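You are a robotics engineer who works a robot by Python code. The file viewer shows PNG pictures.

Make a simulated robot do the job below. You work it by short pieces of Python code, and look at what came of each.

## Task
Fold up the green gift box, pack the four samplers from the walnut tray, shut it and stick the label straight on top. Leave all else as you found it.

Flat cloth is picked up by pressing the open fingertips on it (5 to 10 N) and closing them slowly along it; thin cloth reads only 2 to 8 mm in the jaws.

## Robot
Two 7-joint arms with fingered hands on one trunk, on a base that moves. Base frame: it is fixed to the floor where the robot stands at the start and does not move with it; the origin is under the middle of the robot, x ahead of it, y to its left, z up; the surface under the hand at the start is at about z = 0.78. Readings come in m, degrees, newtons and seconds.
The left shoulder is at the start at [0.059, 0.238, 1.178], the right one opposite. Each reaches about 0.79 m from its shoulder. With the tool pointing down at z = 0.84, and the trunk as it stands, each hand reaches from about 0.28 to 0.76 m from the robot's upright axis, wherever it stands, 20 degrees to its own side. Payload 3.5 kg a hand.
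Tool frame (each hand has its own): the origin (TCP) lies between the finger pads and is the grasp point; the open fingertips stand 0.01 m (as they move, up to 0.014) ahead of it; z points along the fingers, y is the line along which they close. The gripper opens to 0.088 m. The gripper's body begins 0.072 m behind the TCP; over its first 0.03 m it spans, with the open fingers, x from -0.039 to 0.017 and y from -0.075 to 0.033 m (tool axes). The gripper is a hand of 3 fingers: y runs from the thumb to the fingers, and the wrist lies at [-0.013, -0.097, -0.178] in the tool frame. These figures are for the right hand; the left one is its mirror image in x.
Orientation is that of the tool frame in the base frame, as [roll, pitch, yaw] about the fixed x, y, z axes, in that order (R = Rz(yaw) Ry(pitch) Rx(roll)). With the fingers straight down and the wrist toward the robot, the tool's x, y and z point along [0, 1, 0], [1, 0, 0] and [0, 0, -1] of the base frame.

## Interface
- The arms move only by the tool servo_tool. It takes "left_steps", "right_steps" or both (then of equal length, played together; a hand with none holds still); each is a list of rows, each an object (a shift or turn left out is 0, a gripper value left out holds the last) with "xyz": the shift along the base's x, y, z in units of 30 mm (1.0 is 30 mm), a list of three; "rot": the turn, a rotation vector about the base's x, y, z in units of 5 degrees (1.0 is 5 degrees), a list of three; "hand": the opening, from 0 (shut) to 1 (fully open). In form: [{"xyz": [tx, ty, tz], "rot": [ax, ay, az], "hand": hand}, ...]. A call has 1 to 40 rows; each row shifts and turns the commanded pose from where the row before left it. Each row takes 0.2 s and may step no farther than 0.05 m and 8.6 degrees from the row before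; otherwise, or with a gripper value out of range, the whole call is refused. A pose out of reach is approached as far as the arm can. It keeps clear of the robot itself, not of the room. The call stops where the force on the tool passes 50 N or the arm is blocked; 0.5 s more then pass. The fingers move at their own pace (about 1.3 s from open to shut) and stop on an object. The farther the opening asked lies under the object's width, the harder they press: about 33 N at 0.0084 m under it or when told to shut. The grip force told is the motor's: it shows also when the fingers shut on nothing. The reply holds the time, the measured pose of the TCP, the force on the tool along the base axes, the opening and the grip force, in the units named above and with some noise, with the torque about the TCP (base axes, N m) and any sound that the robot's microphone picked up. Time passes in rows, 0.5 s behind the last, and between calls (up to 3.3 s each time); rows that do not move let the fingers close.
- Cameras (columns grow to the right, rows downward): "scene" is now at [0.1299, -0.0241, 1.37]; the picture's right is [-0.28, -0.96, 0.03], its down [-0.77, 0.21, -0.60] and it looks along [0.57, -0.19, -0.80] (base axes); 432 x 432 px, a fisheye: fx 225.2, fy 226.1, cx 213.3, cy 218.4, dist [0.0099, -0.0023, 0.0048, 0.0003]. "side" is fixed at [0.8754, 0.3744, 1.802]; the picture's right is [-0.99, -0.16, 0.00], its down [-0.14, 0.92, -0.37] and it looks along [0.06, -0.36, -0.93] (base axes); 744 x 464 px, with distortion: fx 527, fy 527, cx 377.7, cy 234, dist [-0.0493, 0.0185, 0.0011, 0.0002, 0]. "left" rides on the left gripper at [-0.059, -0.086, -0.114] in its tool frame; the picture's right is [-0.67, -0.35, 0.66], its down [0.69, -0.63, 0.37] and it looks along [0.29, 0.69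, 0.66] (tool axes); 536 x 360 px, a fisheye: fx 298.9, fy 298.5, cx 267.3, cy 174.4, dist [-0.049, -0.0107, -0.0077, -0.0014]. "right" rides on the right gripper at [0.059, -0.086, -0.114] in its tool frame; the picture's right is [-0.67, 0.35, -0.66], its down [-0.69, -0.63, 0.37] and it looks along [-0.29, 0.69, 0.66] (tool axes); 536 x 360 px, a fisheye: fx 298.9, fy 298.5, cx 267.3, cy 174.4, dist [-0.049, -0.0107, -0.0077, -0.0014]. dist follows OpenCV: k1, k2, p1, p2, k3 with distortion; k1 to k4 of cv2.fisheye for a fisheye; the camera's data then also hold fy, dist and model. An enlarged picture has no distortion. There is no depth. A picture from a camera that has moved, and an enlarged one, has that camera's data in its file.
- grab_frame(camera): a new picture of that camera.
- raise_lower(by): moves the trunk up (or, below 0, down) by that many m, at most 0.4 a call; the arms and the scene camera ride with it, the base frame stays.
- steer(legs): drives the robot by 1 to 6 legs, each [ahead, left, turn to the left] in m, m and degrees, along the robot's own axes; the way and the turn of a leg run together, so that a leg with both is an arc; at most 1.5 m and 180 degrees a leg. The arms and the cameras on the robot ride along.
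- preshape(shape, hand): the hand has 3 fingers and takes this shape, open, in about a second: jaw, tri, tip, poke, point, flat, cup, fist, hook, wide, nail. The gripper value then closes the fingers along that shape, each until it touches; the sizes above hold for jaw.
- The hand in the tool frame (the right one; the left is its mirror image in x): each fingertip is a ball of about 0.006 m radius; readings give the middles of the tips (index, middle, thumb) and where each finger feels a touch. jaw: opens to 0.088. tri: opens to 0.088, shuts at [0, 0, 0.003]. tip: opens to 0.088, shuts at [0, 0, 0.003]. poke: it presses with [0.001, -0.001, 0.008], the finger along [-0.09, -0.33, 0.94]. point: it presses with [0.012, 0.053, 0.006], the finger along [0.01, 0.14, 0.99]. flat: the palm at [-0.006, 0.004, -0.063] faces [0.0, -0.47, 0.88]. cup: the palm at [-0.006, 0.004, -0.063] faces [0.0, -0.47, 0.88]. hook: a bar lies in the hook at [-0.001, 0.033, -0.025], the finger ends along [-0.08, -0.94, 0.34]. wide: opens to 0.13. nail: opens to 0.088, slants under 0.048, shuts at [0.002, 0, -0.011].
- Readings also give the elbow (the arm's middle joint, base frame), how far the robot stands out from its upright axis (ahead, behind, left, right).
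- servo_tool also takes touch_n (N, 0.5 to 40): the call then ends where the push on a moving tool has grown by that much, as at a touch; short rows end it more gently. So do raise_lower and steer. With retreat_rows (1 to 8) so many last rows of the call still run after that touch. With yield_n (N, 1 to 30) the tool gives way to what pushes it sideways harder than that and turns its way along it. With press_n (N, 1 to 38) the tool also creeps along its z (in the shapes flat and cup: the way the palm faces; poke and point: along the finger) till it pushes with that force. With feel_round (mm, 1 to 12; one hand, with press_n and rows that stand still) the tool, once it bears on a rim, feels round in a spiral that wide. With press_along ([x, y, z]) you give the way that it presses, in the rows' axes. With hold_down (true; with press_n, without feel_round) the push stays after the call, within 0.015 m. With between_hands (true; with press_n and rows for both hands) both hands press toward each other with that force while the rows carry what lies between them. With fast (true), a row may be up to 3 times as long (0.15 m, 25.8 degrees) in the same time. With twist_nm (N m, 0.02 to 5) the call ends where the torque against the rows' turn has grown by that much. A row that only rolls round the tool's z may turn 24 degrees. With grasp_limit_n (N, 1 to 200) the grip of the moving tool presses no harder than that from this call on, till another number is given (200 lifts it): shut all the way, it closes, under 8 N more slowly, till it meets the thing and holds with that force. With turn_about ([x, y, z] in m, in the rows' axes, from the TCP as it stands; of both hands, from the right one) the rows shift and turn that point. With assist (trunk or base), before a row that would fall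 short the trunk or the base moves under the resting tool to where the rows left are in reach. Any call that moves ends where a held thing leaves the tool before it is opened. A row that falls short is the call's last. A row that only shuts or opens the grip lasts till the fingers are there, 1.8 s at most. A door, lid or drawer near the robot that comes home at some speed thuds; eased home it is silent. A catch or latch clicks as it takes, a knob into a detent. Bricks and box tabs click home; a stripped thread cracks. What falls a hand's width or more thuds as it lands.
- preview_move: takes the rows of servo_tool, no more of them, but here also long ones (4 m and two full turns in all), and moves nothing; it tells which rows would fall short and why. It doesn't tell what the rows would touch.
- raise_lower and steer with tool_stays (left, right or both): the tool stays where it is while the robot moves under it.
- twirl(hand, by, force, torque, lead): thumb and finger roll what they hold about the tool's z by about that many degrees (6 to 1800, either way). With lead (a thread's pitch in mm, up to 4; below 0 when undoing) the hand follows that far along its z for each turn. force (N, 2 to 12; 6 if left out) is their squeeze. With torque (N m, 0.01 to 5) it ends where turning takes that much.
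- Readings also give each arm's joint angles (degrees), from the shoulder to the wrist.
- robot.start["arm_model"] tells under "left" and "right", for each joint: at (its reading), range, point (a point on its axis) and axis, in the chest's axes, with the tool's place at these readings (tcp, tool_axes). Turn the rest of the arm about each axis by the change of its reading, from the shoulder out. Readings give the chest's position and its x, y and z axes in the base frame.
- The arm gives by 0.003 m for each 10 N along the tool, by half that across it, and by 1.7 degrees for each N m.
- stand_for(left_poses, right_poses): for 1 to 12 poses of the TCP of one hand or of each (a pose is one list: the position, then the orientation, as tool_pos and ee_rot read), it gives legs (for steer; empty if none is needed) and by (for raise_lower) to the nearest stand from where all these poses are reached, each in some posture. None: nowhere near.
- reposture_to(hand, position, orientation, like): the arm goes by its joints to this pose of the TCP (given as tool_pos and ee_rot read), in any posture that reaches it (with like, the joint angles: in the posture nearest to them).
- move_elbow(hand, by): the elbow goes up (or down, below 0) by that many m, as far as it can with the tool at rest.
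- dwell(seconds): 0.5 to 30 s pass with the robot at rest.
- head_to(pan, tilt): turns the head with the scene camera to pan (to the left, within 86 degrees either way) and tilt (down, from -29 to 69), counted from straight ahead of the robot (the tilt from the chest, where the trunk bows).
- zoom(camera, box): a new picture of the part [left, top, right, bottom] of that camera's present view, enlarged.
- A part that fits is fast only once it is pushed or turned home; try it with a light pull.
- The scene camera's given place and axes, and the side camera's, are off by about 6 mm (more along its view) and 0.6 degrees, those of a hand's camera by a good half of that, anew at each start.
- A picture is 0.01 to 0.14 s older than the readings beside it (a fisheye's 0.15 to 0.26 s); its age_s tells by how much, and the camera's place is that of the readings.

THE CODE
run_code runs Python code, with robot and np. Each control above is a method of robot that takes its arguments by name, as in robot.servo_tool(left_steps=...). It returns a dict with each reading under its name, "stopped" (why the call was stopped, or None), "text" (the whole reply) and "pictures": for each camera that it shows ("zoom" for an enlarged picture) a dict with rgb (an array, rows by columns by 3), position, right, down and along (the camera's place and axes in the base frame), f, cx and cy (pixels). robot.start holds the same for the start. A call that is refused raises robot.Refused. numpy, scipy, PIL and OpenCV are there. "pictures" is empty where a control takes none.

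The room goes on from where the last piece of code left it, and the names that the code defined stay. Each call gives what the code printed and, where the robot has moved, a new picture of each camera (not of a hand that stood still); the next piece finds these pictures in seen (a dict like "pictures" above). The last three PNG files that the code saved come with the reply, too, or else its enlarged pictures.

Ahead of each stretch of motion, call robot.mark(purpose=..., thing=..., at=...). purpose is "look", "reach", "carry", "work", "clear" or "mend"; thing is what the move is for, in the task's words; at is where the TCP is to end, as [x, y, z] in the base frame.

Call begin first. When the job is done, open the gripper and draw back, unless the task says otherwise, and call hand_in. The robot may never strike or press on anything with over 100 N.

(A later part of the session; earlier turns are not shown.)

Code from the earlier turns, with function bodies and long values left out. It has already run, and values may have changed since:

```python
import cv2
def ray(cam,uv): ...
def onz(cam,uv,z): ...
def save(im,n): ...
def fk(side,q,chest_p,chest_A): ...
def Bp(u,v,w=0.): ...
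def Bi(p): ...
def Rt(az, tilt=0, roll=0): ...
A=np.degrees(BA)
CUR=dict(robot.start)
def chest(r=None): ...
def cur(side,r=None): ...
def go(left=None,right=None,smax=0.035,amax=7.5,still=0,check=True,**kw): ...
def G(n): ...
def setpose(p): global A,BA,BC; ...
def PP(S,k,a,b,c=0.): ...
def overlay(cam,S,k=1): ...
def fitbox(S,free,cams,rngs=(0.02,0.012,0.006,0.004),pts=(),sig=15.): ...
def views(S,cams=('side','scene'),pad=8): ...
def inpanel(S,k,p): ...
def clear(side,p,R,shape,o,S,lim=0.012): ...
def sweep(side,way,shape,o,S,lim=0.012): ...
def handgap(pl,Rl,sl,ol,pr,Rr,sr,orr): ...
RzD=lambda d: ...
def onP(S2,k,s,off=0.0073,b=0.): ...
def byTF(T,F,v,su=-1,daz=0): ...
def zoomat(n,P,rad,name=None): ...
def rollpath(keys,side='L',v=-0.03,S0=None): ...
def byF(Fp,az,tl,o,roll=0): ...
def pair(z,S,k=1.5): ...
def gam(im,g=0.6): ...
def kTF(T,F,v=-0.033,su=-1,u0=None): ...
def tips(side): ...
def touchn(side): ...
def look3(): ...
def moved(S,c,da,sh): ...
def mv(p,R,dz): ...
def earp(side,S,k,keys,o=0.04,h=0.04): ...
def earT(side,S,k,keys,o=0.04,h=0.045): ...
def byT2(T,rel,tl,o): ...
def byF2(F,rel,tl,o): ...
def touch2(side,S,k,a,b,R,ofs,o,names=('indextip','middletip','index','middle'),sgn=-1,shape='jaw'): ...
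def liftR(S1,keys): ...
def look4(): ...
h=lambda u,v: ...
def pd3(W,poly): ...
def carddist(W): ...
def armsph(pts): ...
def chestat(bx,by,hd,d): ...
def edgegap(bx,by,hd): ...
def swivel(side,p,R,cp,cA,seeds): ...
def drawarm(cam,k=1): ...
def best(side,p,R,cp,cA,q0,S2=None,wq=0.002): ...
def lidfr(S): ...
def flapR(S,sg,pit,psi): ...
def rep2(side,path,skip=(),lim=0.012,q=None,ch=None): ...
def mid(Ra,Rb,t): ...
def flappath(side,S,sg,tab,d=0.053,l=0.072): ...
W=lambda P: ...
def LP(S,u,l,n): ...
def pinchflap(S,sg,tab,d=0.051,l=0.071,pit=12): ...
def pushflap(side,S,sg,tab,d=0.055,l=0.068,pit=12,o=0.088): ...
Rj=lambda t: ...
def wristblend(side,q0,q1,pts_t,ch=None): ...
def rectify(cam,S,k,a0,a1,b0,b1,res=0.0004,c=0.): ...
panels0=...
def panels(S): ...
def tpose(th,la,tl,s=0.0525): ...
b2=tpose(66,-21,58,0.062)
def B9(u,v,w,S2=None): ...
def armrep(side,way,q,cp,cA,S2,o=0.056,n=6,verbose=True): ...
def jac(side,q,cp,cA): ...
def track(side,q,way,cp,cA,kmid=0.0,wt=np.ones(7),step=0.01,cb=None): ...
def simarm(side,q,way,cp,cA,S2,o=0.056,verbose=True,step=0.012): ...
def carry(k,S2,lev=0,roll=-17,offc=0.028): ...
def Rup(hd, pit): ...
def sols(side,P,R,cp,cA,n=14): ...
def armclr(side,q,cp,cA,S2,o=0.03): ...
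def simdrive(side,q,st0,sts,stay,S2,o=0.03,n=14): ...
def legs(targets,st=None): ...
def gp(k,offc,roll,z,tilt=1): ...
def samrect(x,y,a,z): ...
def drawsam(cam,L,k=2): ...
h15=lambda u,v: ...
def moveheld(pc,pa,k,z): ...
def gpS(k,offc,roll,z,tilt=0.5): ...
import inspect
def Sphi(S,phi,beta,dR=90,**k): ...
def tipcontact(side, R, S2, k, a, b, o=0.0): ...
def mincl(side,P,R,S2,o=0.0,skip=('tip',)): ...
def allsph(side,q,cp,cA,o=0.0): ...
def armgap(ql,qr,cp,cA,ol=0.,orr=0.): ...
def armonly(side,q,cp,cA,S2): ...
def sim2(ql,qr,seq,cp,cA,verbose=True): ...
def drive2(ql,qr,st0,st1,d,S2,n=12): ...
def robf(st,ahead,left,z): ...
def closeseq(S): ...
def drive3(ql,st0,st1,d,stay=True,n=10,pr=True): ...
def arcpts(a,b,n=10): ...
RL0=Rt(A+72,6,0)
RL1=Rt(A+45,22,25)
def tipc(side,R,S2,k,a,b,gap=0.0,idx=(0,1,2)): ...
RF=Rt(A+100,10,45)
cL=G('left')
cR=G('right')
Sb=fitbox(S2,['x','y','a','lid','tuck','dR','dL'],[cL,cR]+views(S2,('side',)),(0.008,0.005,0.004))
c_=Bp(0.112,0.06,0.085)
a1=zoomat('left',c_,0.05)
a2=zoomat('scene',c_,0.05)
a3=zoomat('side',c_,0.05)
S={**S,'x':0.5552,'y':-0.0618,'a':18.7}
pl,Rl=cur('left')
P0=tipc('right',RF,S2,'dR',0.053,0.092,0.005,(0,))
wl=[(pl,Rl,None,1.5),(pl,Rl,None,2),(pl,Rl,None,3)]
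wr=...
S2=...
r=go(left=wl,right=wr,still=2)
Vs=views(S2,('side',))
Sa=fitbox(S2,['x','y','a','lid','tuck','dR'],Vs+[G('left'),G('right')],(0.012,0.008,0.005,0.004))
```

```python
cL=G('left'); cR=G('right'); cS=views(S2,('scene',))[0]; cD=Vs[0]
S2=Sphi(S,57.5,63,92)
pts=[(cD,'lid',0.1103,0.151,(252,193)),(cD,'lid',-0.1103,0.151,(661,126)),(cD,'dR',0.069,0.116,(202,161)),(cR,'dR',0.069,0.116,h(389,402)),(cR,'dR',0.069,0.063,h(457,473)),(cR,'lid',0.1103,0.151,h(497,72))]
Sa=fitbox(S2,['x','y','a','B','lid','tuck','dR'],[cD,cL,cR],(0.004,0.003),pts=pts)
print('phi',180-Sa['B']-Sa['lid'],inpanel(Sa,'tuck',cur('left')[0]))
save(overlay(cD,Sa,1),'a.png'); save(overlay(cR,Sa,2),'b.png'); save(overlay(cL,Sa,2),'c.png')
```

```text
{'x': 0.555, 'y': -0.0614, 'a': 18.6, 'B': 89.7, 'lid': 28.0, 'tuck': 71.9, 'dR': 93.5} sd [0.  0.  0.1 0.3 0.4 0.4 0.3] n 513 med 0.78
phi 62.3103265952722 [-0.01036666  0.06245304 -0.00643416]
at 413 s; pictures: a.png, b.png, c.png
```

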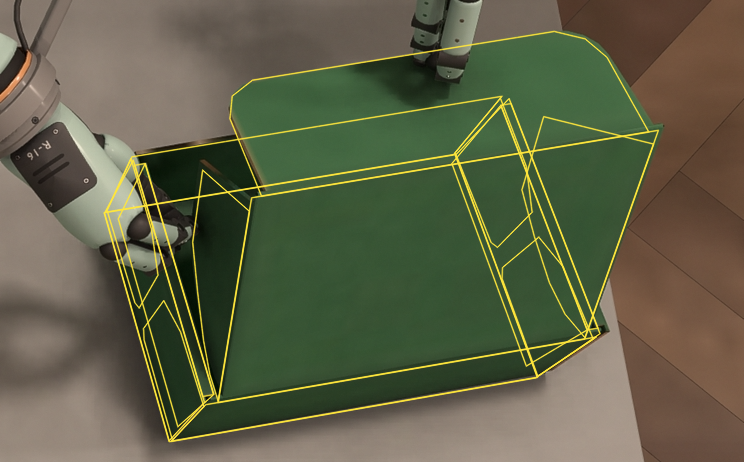

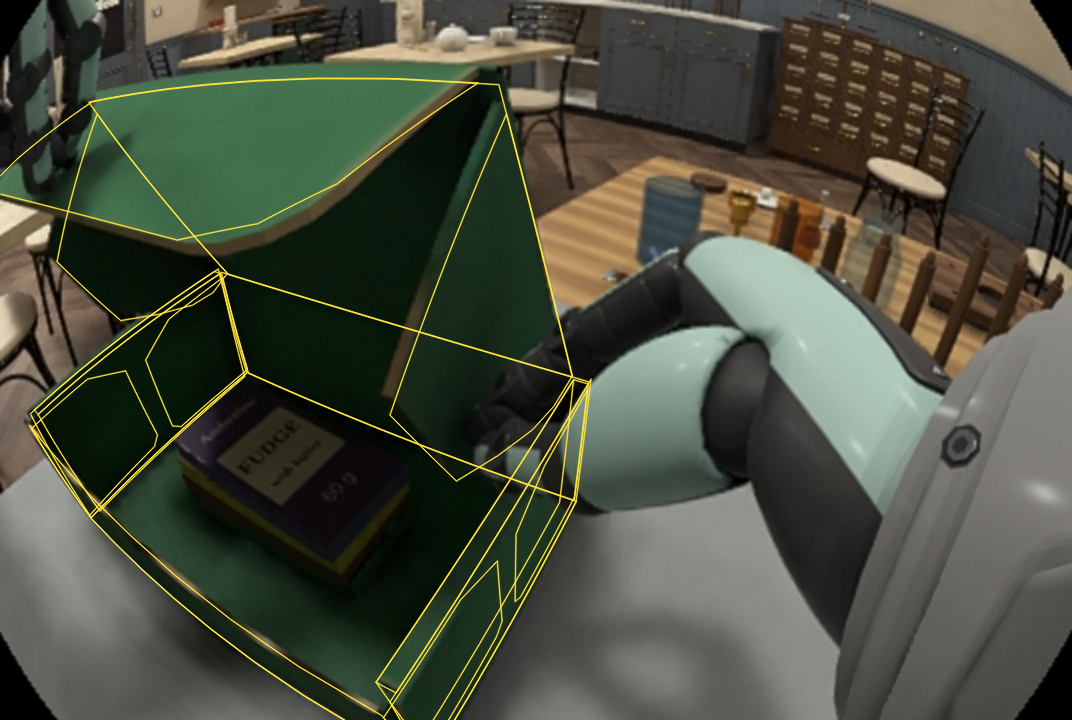

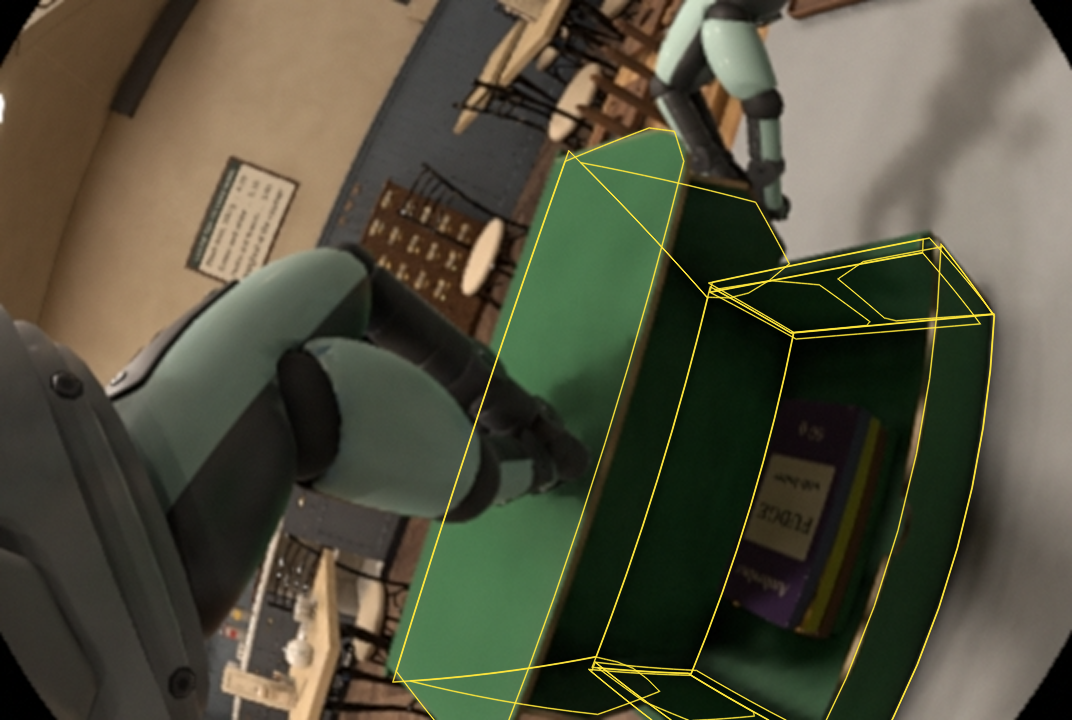

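```python
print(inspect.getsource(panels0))
b1=zoomat('right',PP(Sa,'tuck',0.105,0.03),0.06); b2=zoomat('side',PP(Sa,'lid',0.11,0.09),0.11); b3=zoomat('left',PP(Sa,'tuck',0.0,0.06),0.04)
def ov2(c,S_,k):
    c=dict(c); c['rgb']=gam(c['rgb'],0.6); return overlay(c,S_,k)
save(ov2(b1,Sa,2),'a.png'); save(ov2(b2,Sa,2),'b.png'); save(ov2(b3,Sa,2),'c.png')
```

```text
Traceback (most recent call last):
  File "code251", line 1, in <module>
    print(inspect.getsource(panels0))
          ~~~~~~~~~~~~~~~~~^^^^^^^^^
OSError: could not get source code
at 413 s; pictures: none, as the robot has not moved
```

```python
b1=zoomat('right',PP(Sa,'tuck',0.105,0.03),0.06); b2=zoomat('side',PP(Sa,'lid',0.11,0.09),0.11); b3=zoomat('left',PP(Sa,'tuck',0.0,0.06),0.04)
def ov2(c,S_,k):
    c=dict(c); c['rgb']=gam(c['rgb'],0.6); return overlay(c,S_,k)
save(ov2(b1,Sa,2),'a.png'); save(ov2(b2,Sa,2),'b.png'); save(ov2(b3,Sa,2),'c.png')
```

```text
at 414 s; pictures: a.png, b.png, c.png
```

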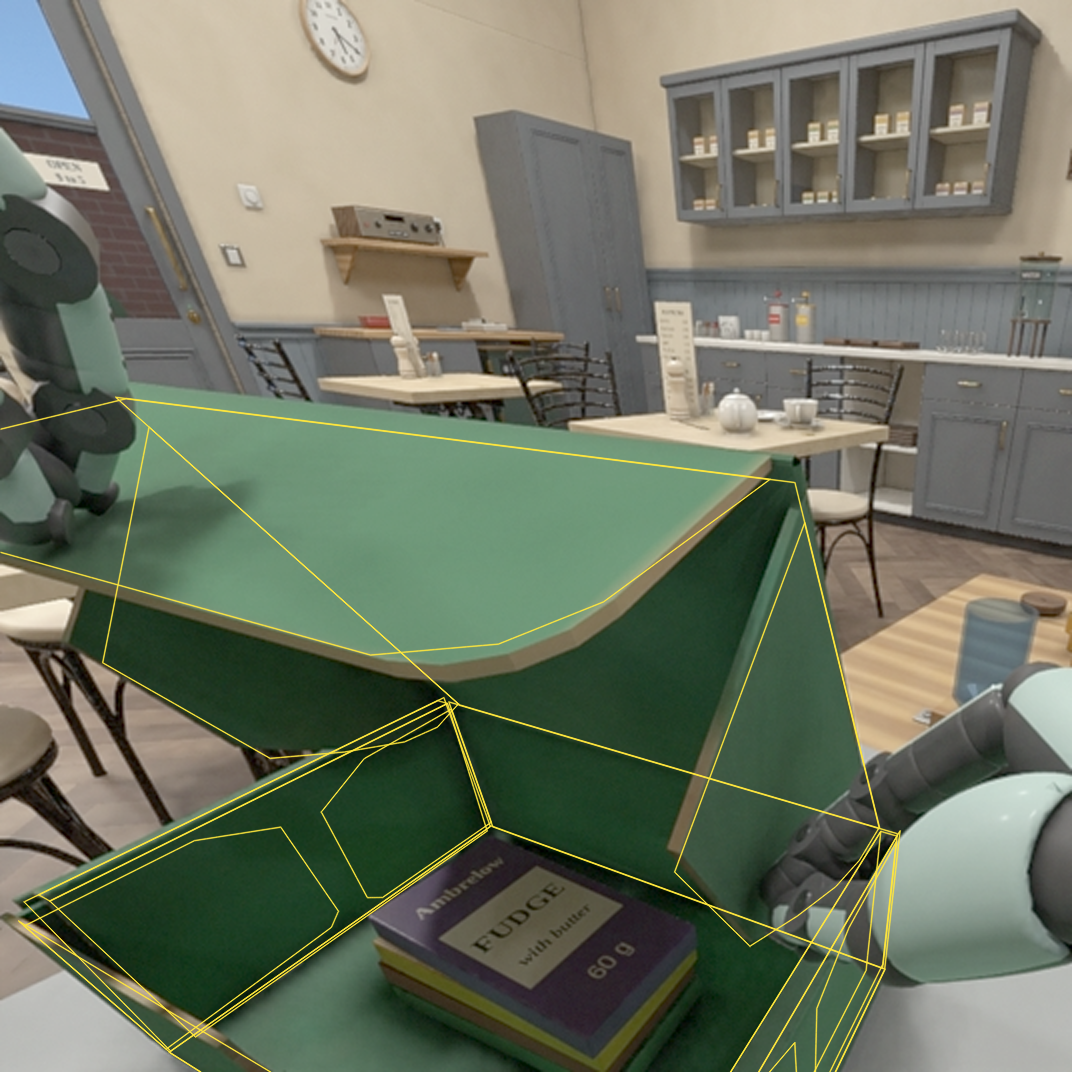

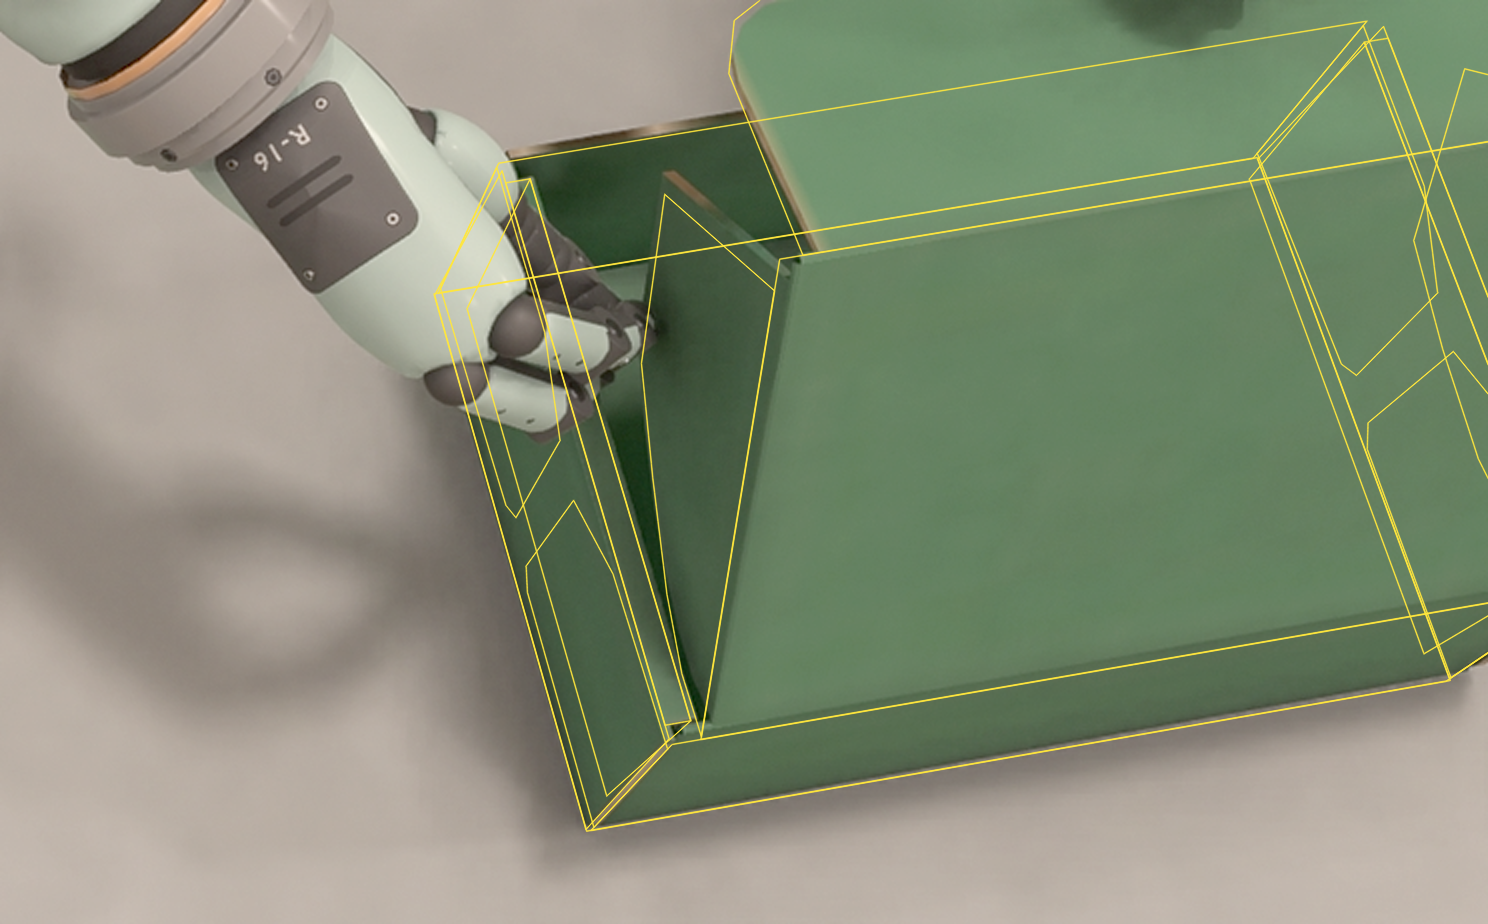

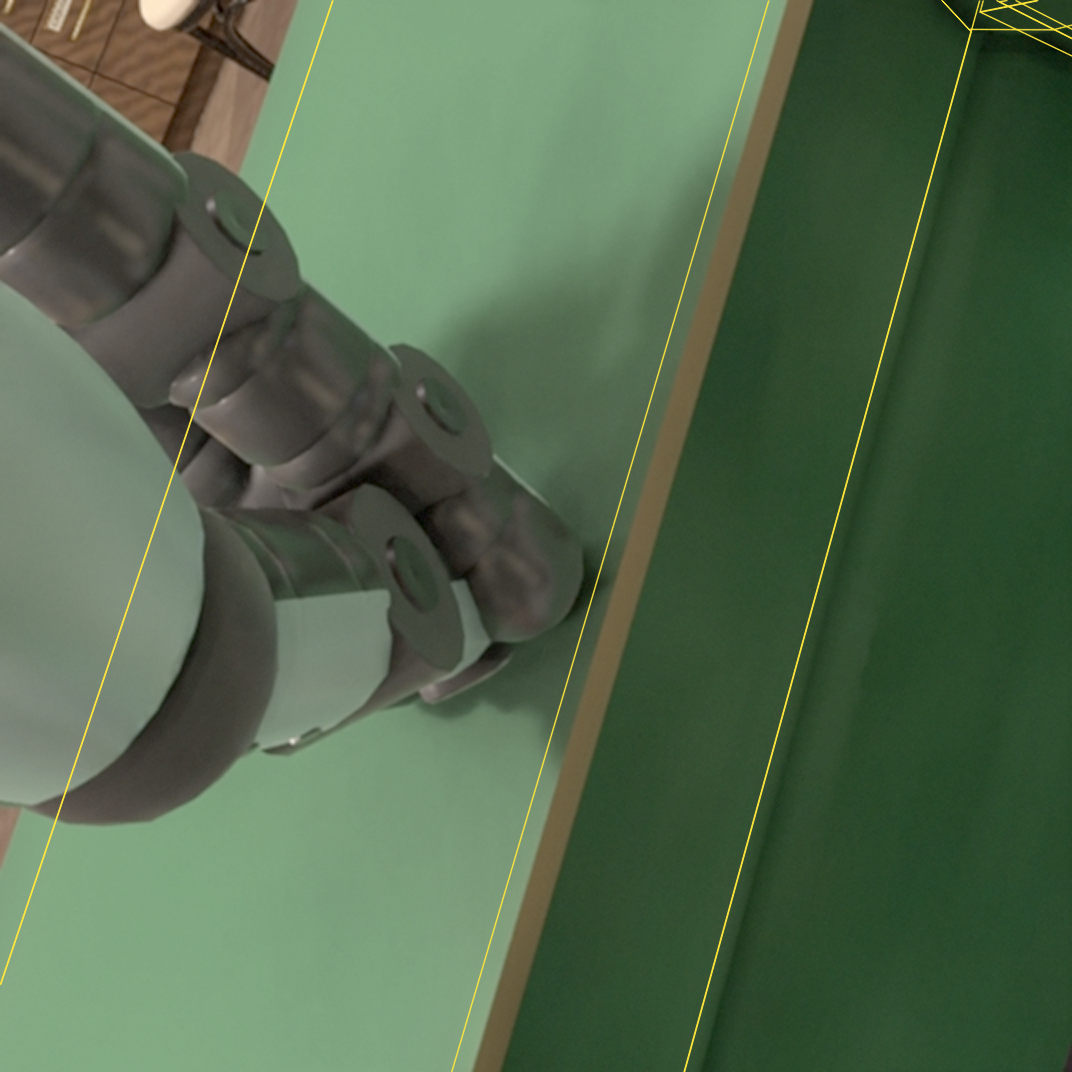

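```python
def sec(obs):
    # obs: (cam,uv) points on one edge that runs along u -> (v,w)
    A_=[];b_=[]
    for c,uv in obs:
        d=np.array(ray(c,uv)).reshape(-1)[:3]; o_=Bi(c['position']); d=RzD(-A)@d; n=np.array([-d[2],d[1]]); n/=np.linalg.norm(n); A_.append(n); b_.append(n@o_[1:])
    x,*_=np.linalg.lstsq(np.array(A_),np.array(b_),rcond=None); return x.round(4),((np.array(A_)@x-b_)*1000).round(1)
print('tip outer',sec([(b1,h(20,558)),(b1,h(370,654)),(b3,h(787,2)),(b3,h(473,1070)),(cD,(280,76.5)),(cD,(555,31))]))
print('tip inner',sec([(b1,h(20,578)),(b1,h(390,675)),(b3,h(812,2)),(b3,h(501,1070))]))
print('crease',sec([(b1,h(140,384)),(b1,h(760,456)),(b3,h(298,2)),(b3,h(25,803)),(b2,h(830,250)),(b2,h(1480,142))]))
print('hinge',sec([(b2,h(730,722)),(b2,h(1480,592)),(b3,h(978,45)),(b3,h(700,1070))]))
print('F top',sec([(b2,h(520,155)),(b2,h(740,114)),(cR,h(100,497)),(cR,h(330,685)),(cL,h(930,340)),(cL,h(870,600))]))
for nm,pt in[('hinge',PP(Sa,'lid',0,0)),('crease',PP(Sa,'lid',0,0.151)),('tip',PP(Sa,'tuck',0,0.072)),('Ftop',PP(Sa,'F',0,-0.0768))]: print(nm,Bi(pt).round(4))
print(tips('left'))
```

```text
tip outer (array([ 0.2365, -0.78  ]), array([-0., -0., -0., -0., -0., -0.]))
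tip inner (array([ 0.2365, -0.78  ]), array([-0., -0.,  0.,  0.]))
crease (array([ 0.2365, -0.78  ]), array([-0., -0., -0., -0., -0., -0.]))
hinge (array([ 0.2365, -0.78  ]), array([-0., -0.,  0.,  0.]))
F top (array([ 0.2365, -0.78  ]), array([0., 0., 0., 0., 0., 0.]))
hinge [0.0001 0.0788 0.0793]
crease [-1.00e-04  8.70e-03  2.13e-01]
tip [-2.000e-04 -6.230e-02  2.011e-01]
Ftop [-0.0003 -0.0811  0.0775]
[[-0.0075 -0.0565  0.2056]
 [-0.0153 -0.0437  0.2086]
 [-0.012  -0.0516  0.2088]]
at 414 s; pictures: none, as the robot has not moved
```

```python
def sec(obs):
    A_=[];b_=[]
    for c,uv in obs:
        d=ray(c,uv)[1]; o_=Bi(c['position']); d=RzD(-A)@d; n=np.array([-d[2],d[1]]); n/=np.linalg.norm(n); A_.append(n); b_.append(n@o_[1:])
    x,*_=np.linalg.lstsq(np.array(A_),np.array(b_),rcond=None); return x.round(4),((np.array(A_)@x-b_)*1000).round(1)
print('tip outer',sec([(b1,h(20,558)),(b1,h(370,654)),(b3,h(787,2)),(b3,h(473,1070)),(cD,(280,76.5)),(cD,(555,31))]))
print('tip inner',sec([(b1,h(20,578)),(b1,h(390,675)),(b3,h(812,2)),(b3,h(501,1070))]))
print('crease',sec([(b1,h(140,384)),(b1,h(760,456)),(b3,h(298,2)),(b3,h(25,803)),(b2,h(830,250)),(b2,h(1480,142))]))
print('hinge',sec([(b2,h(730,722)),(b2,h(1480,592)),(b3,h(978,45)),(b3,h(700,1070))]))
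print('F top',sec([(b2,h(520,155)),(b2,h(740,114)),(cR,h(100,497)),(cR,h(330,685)),(cL,h(930,340)),(cL,h(870,600))]))
```

```text
tip outer (array([-0.0622,  0.2001]), array([-0.6, -0.7,  0.7,  0.6, -0.1,  0.2]))
tip inner (array([-0.0606,  0.1961]), array([ 0.7, -0.8,  0.1,  0. ]))
crease (array([0.0098, 0.2165]), array([-0.4,  0. ,  0.2,  0.2,  0.1, -0.2]))
hinge (array([0.0758, 0.079 ]), array([ 0.2, -0.2, -0.1,  0.1]))
F top (array([-0.081 ,  0.0821]), array([-0.4,  0.8, -1.9,  0.9,  0.8, -0. ]))
at 414 s; pictures: none, as the robot has not moved
```

```python
S={**S,'B':91.5}
Sn=Sphi(S,63.7,76.8,92); print(Bi(PP(Sn,'lid',0,0)),Bi(PP(Sn,'lid',0,0.151)),Bi(PP(Sn,'tuck',0,0.072)),inpanel(Sn,'tuck',cur('left')[0]))
print(Bi(tipc('left',cur('left')[1],Sn,'tuck',-0.0115,0.06)),Bi(cur('left')[0]))
cp,cA=chest()
S44=Sphi(S,44,86); S31=Sphi(S,31,104); S0c=Sphi(S,0,88)
for az,tilt,roll in[(125,10,18),(135,10,10),(140,5,10),(150,10,5),(150,15,15),(160,15,5),(135,0,20)]:
    R_=Rt(A+az,tilt,roll); o_=[]
    for S_ in(S44,S31,S0c):
        P_=tipc('right',R_,S_,'lid',0.025,0.085); d_,n_=mincl('right',P_,R_,S_); q_=track('right',CUR['right_joint angles'],[(P_,R_)],cp,cA,step=0.02)[-1]
        o_.append((round(d_*1000),n_,int(q_[3]),round(np.linalg.norm(fk('right',q_,cp,cA)[0]-P_),3)))
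    print(az,tilt,roll,o_)
for az,tilt,roll in[(45,22,25),(50,30,20),(60,35,12),(70,40,5)]:
    R_=Rt(A+az,tilt,roll); W_=np.array(CUR['left_fingertips'])@R_.T@RzD(A)
    print(az,tilt,roll,mincl('left',tipc('left',R_,S31,'tuck',-0.012,0.055),R_,S31),(W_*1000).round(1).tolist(), 'gaps', ((W_@(RzD(-A)@-panels(S31)['tuck'][0][:3,2]))*1000).round(1))
```

```text
[-1.73472348e-17  7.59451096e-02  7.92731000e-02] [-1.64798730e-17  9.04135974e-03  2.14642551e-01] [-2.77555756e-17 -6.10849099e-02  1.98323657e-01] [-0.01055877  0.06264405 -0.00878441]
[-0.01043749 -0.05458628  0.21027299] [-0.01055877 -0.05396343  0.209     ]
125 10 18 [(3, 'thumb', 67, np.float64(0.0)), (11, 'thumb', 72, np.float64(0.0)), (26, 'thumb', 77, np.float64(0.0))]
135 10 10 [(5, 'thumb', 64, np.float64(0.0)), (11, 'thumb', 69, np.float64(0.0)), (26, 'thumb', 75, np.float64(0.0))]
140 5 10 [(9, 'thumb', 53, np.float64(0.0)), (15, 'thumb', 60, np.float64(0.0)), (26, 'middle', 67, np.float64(0.0))]
150 10 5 [(9, 'thumb', 53, np.float64(0.0)), (14, 'thumb', 60, np.float64(0.0)), (25, 'thumb', 67, np.float64(0.0))]
150 15 15 [(8, 'thumb', 45, np.float64(0.0)), (12, 'thumb', 53, np.float64(0.0)), (23, 'thumb', 60, np.float64(0.0))]
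160 15 5 [(10, 'thumb', 43, np.float64(0.0)), (14, 'thumb', 52, np.float64(0.0)), (23, 'thumb', 59, np.float64(0.0))]
135 0 20 [(12, 'thumb', 39, np.float64(0.0)), (18, 'thumb', 48, np.float64(0.0)), (22, 'middle', 57, np.float64(0.0))]
45 22 25 (np.float64(0.008374491800349675), 'middle') [[2.2, -2.4, -4.0], [-2.4, 10.8, 1.9], [-0.9, 2.6, 0.4]] gaps [ 1.1 -9.8 -2.4]
50 30 20 (np.float64(0.009729331099556033), 'middle') [[2.8, -2.1, -3.8], [-3.1, 10.7, 1.9], [-1.1, 2.5, 0.3]] gaps [ 0.9 -9.7 -2.3]
60 35 12 (np.float64(0.00817851977509985), 'middle') [[3.7, -1.7, -3.2], [-4.9, 10.1, 1.1], [-1.5, 2.3, 0.1]] gaps [ 0.7 -9.3 -2.2]
70 40 5 (np.float64(0.008403115824067732), 'middle') [[4.3, -1.0, -2.6], [-6.6, 9.2, 0.5], [-1.8, 2.1, -0.1]] gaps [ 0.1 -8.6 -2. ]
at 414 s; pictures: none, as the robot has not moved
```

```python
def tipc(side,R,S2,k,a,b,gap=0.0,idx=(0,1,2)):
    M=panels(S2)[k][0]; n=-M[:3,2]; C=PP(S2,k,a,b,-0.00125)
    W_=np.array(CUR[side+'_fingertips'])@R.T; c=W_[list(idx)].mean(0); c=c-n*(c@n-(W_@n).min())
    return C+n*(0.0055+gap)-c
pl,Rl=cur('left'); pr,Rr_=cur('right'); mt=inpanel(Sn,'tuck',pl+Rl@np.array(CUR['left_fingertips'][1])); print(mt)
RL1=Rt(A+50,27,22); RD=Rt(A+143,8,9)
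wl=[];
for phi,be,s,t,n in[(55,81,0.0525,0.4,3),(48,84,0.052,0.8,2.5),(44,86,0.0515,1,2.5)]:
    S2=Sphi(S,phi,be,92); RL=mid(Rl,RL1,t); wl.append((tipc('left',RL,S2,'tuck',mt[0],s,0,(1,)),RL,None,n))
wl.append((wl[-1][0],wl[-1][1],None,7))
fc=inpanel(Sn,'dR',pr+Rr_@np.array(CUR['right_fingertips'][0])); print(fc)
PD=tipc('right',RD,S44,'lid',0.025,0.085,0.010)
wr=[(pr+PP(Sphi(S,55,81,92),'dR',0.045,fc[1])-PP(Sn,'dR',0.051,fc[1]),Rr_,None,3),(Bp(0.14,-0.012,0.14),mid(Rr_,RD,0.15),None,2),(Bp(0.135,0.012,0.185),mid(Rr_,RD,0.5),None,3),(Bp(0.09,0.028,0.185),mid(Rr_,RD,0.85),None,2.5),(Bp(0.04,0.03,0.168),RD,None,2.5),(PD,RD,None,2)]
for w_ in wl: print('L',Bi(w_[0]).round(4))
for w_ in wr: print('R',Bi(w_[0]).round(4))
sweep('right',wr[1:],'jaw',0.0,S44,0.02); print(mincl('left',*wl[-1][:2],S44),handgap(*wl[-1][:2],'jaw',0,PD,RD,'jaw',0))
_=sim2(CUR['left_joint angles'],CUR['right_joint angles'],[('a',wl[0][:2],wr[0][:2],Sphi(S,55,81)),('b',wl[2][:2],wr[2][:2],S44),('c',None,wr[3][:2],S44),('d',None,wr[5][:2],S44)],cp,cA)
```

```text
[-0.01529352  0.05278106 -0.00606897]
[ 0.0556007   0.08438338 -0.00852308]
L [-0.0112 -0.0713  0.1855]
L [-0.0118 -0.0818  0.1649]
L [-0.0121 -0.0861  0.1528]
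L [-0.0121 -0.0861  0.1528]
R [ 0.1231 -0.0188  0.1174]
R [ 0.14  -0.012  0.14 ]
R [0.135 0.012 0.185]
R [0.09  0.028 0.185]
R [0.04  0.03  0.168]
R [0.0271 0.0252 0.1531]
right {'index/lid': (12, np.float64(0.0)), 'indextip/lid': (8, np.float64(5.0)), 'index/dR': (9, np.float64(0.0)), 'indextip/dR': (-1, np.float64(0.0)), 'middle/dR': (19, np.float64(0.0)), 'middletip/dR': (8, np.float64(0.0)), 'thumb/dR': (17, np.float64(0.0)), 'thumbtip/dR': (3, np.float64(0.0)), 'thumbtip/lid': (6, np.float64(5.0)), 'middletip/lid': (14, np.float64(5.0)), 'thumb/lid': (15, np.float64(5.0))}
(np.float64(0.022818721343826252), 'middle') ('index', 'cam', np.float64(0.079))
a       | l [81, 30, -41, 111, 60, -108, 69] e[0.31, -0.37, 0.96] [418, 108, 149, 152] | r [59, 45, -18, 85, 98, -67, 46] e[0.99, -0.32, 0.9] [46, 88, 240, 73] gap 0.134
b       | l [75, 33, -47, 118, 46, -99, 64] e[0.29, -0.39, 0.93] [423, 108, 93, 134] | r [80, 42, -20, 62, 114, -89, 20] e[0.94, -0.27, 0.98] [46, 90, 233, 78] gap 0.137
c       | r [90, 34, -24, 49, 113, -95, 4] e[0.88, -0.25, 1.01] [73, 100, 219, 155] gap 0.117
d       | r [89, 27, -27, 52, 107, -92, 0] e[0.85, -0.26, 1.0] [130, 61, 196, 169] gap 0.079
at 414 s; pictures: none, as the robot has not moved
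```

```python
robot.mark(purpose='work',thing='lid of the box (lower it)',at=[float(v) for v in wl[-1][0]])
r=go(left=wl,right=wr,still=2)
print(r.get('left_touch'),r.get('right_touch'),CUR['right_fingertips'],CUR['left_fingertips'])
def look(S2,free=('x','y','a','B','lid','tuck')):
    global cL,cR,cD,cS
    cL=G('left'); cR=G('right'); cD,cS=views(S2,('side','scene')); Sa=fitbox(S2,list(free),[cD,cL,cR],(0.008,0.005,0.004,0.003))
    print('phi',round(180-Sa['B']-Sa['lid'],1),[(nm,Bi(pt)[1:].round(4)) for nm,pt in[('hinge',PP(Sa,'lid',0,0)),('crease',PP(Sa,'lid',0,0.151)),('tip',PP(Sa,'tuck',0,0.072)),('Ftop',PP(Sa,'F',0,-0.0768))]])
    save(ov2(cD,Sa,1),'a.png'); save(ov2(cR,Sa,2),'b.png'); save(ov2(cL,Sa,2),'c.png'); return Sa
Sa=look(S44); print(RzD(-A)@np.array(r['left_mean force']),RzD(-A)@np.array(r['right_mean force']),inpanel(Sa,'tuck',cur('left')[0]))
```

```text
t 418.1 stopped: None
   left_mean force : [0.16, 0.04, -0.16]
   right_mean force : [0.65, 0.28, 0.06]
   right_touch : [[0.0113, 0.0262, -0.0278], None, None]
   left joints allow a turn about the tool's z of : [290.0, -90.0]
   right joints allow a turn about the tool's z of : [120.0, -20.0]
   left [0.5714, -0.1492, 0.9312] box [-0.0127 -0.088   0.1512] rot [153.3, -21.8, 158.6] F [-0.6, 1.1, 0.5] open 0.0 grip 16.3 q [75.5, 33.1, -47.0, 118.8, 47.3, -100.1, 65.5]
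   right [0.57, -0.0302, 0.931] box [0.0242 0.0252 0.151 ] rot [171.8, -9.2, -108.5] F [0.6, 0.4, 0.7] open 0.0 grip 15.1 q [88.7, 28.0, -27.2, 53.8, 107.0, -91.7, 1.9]
None [[0.0113, 0.0262, -0.0278], None, None] [[0.0057, 0.0058, 0.0023], [-0.0077, 0.0009, 0.0031], [0.0003, 0.0007, 0.0018]] [[-0.0049, -0.0012, 0.0031], [0.0101, 0.0035, 0.0035], [0.0024, 0.0008, 0.0011]]
{'x': 0.55, 'y': -0.0422, 'a': 28.3, 'B': 98.5, 'lid': 42.4, 'tuck': 83.4} sd [ 0.   0.   0.2  6.4 10.2  9.9] n 77 med 0.31
phi 39.1 [('hinge', array([0.0857, 0.0784])), ('crease', array([-0.0299,  0.1737])), ('tip', array([-0.0807,  0.1233])), ('Ftop', array([-0.0601,  0.0775]))]
[ 0.16437816 -0.01340967 -0.16      ] [0.70545832 0.05682043 0.06      ] [-0.03184473  0.0540034  -0.02135626]
at 419 s; pictures: scene, right, left, side, a.png, b.png, c.png
```

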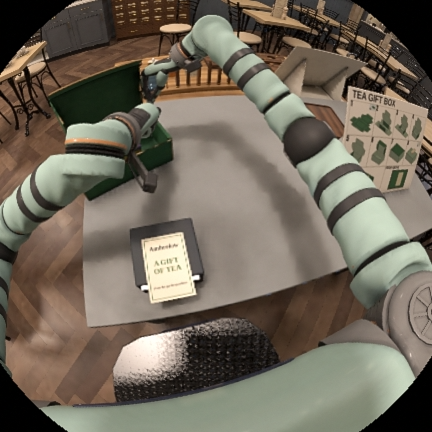

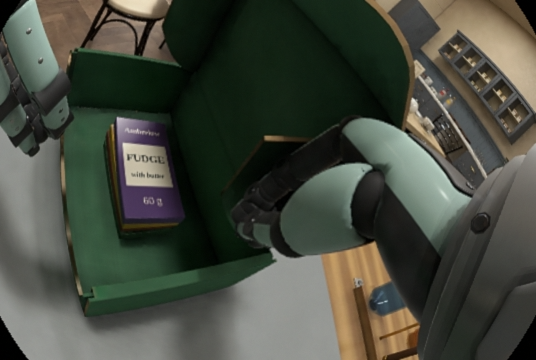

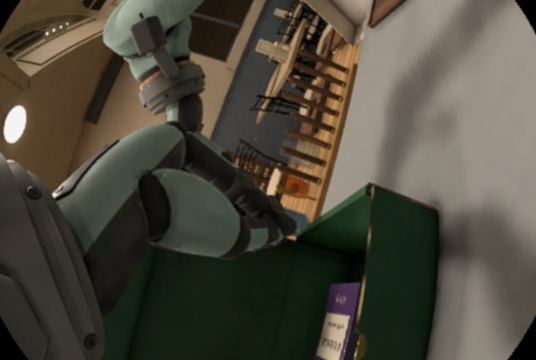

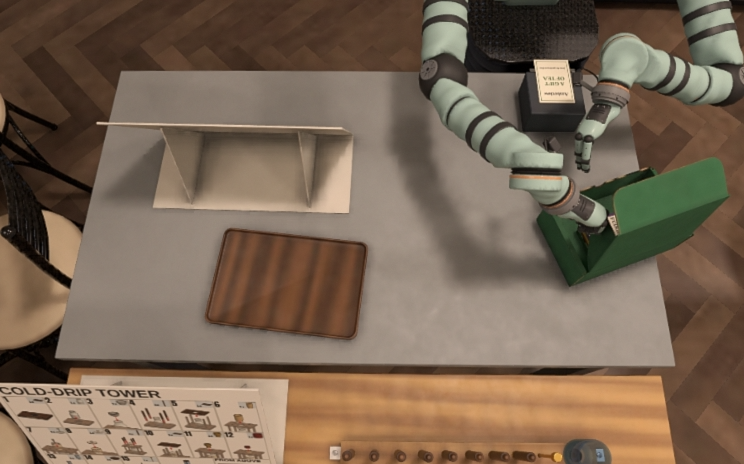

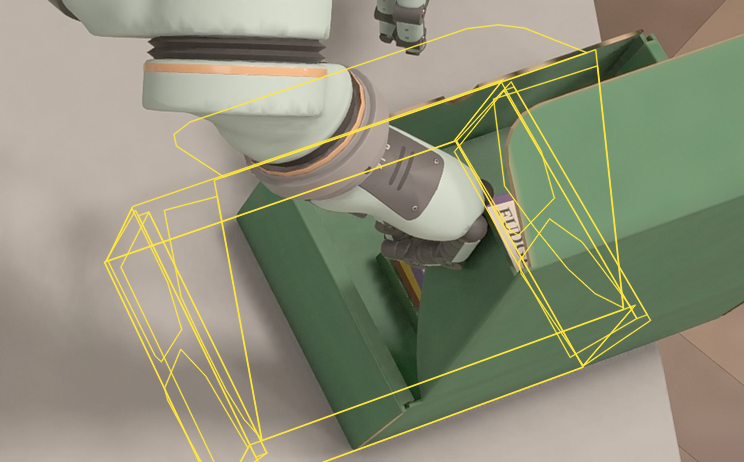

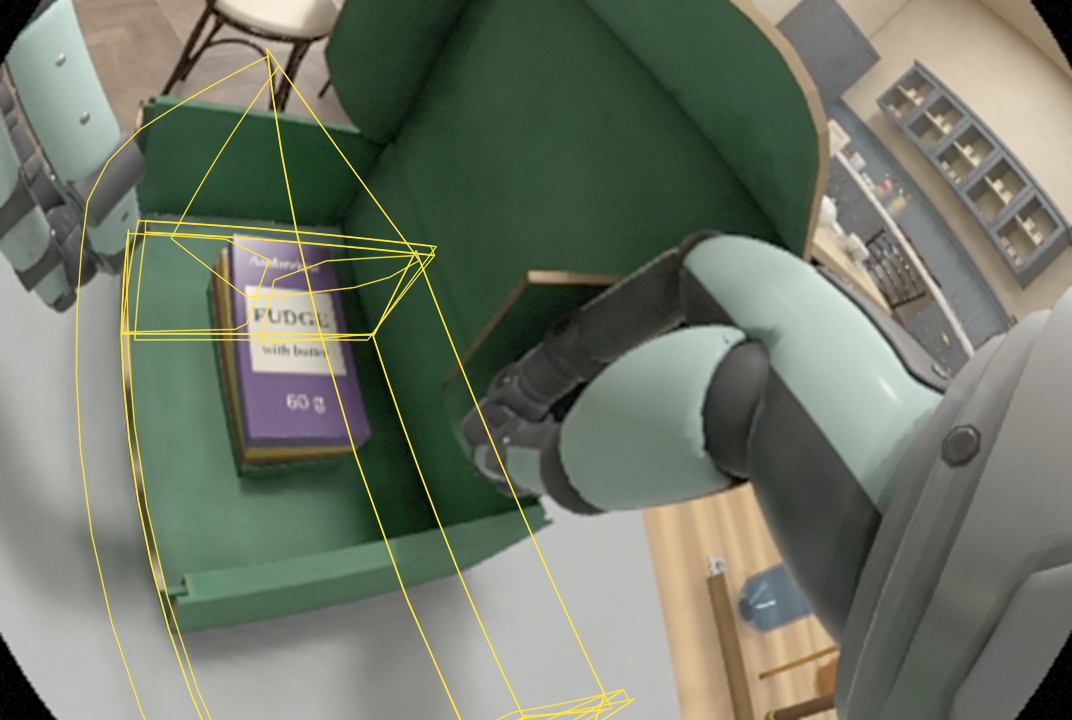

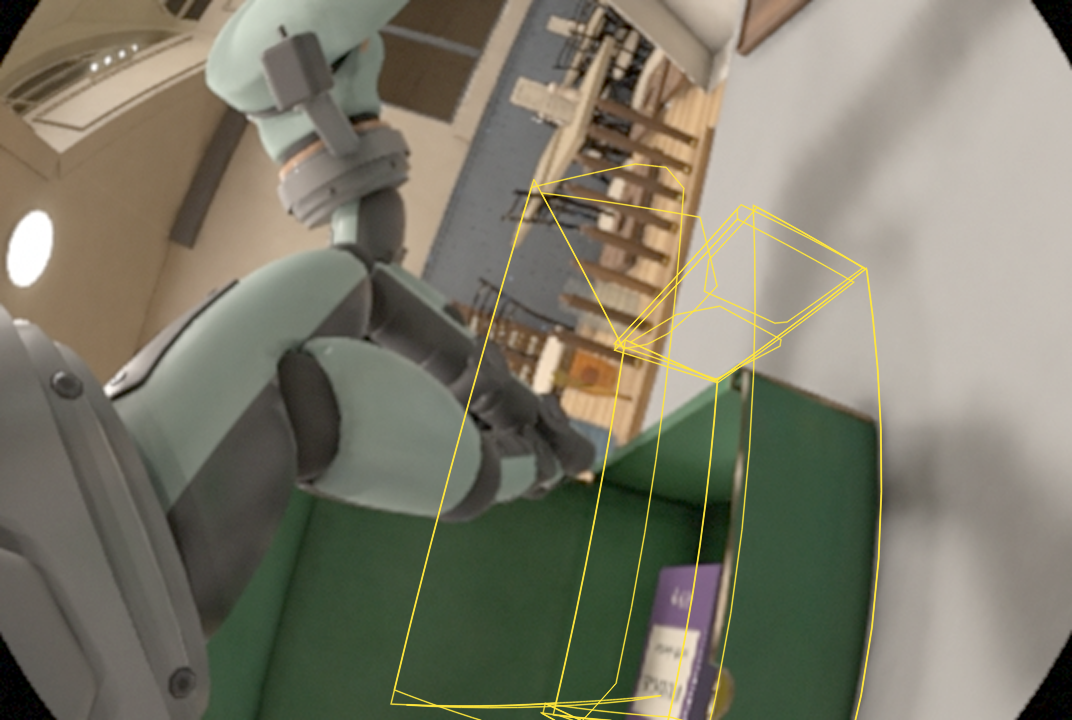

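```python
cD=zoomat('side',[0.49,-0.06,0.88],0.2); cL=G('left'); cR=G('right'); cS=zoomat('scene',[0.49,-0.06,0.85],0.2)
g=G('side'); c1=onz(g,(537,221),0.78); c2=onz(g,(570,285),0.78); print(c1,c2)
a_=np.degrees(np.arctan2(*(c2-c1)[1::-1]))-90; cen=(c1+c2)/2-RzD(a_)@np.array([0.119,0,0]); print(a_,cen)
S2={**S,'x':cen[0],'y':cen[1],'a':a_,'B':85,'lid':3,'tuck':54,'dR':105,'dL':98}
Sa=fitbox(S2,['x','y','a','lid','tuck'],[cD],(0.02,0.012,0.008,0.005))
Sa=fitbox(Sa,['x','y','a','B','lid','tuck','dR','dL'],[cD,cL,cR],(0.008,0.005,0.004))
save(ov2(cD,Sa,1.5),'a.png'); save(ov2(cR,Sa,2),'b.png'); save(ov2(cS,Sa,2),'c.png')
e0=np.array([0.422,-0.506]); e1=np.array([0.334,0.169]); ne=np.array([e1[1]-e0[1],e0[0]-e1[0]]); ne/=np.linalg.norm(ne)
print([round((B9(u,v,0,Sa)[:2]-e0)@ne,3) for u,v in[(-0.119,-0.078),(-0.119,0.078),(0,0),(0.119,0.078),(0.119,-0.078)]])
```

```text
[ 0.61167906 -0.09350773  0.78      ] [0.5397361  0.03683395 0.78      ]
28.896794730890093 [ 0.47152408 -0.08584167  0.78      ]
{'x': 0.4737, 'y': -0.0838, 'a': 28.3, 'lid': 16.3, 'tuck': 80.6} sd [0.  0.  0.1 0.2 1.1] n 249 med 0.28
{'x': 0.4733, 'y': -0.0828, 'a': 28.2, 'B': 89.5, 'lid': 8.7, 'tuck': 79.7, 'dR': 110.3, 'dL': 96.5} sd [0.  0.  0.1 0.2 0.4 0.6 1.1 1.2] n 573 med 0.77
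[np.float64(0.022), np.float64(-0.033), np.float64(0.106), np.float64(0.189), np.float64(0.244)]
at 422 s; pictures: a.png, b.png, c.png
```

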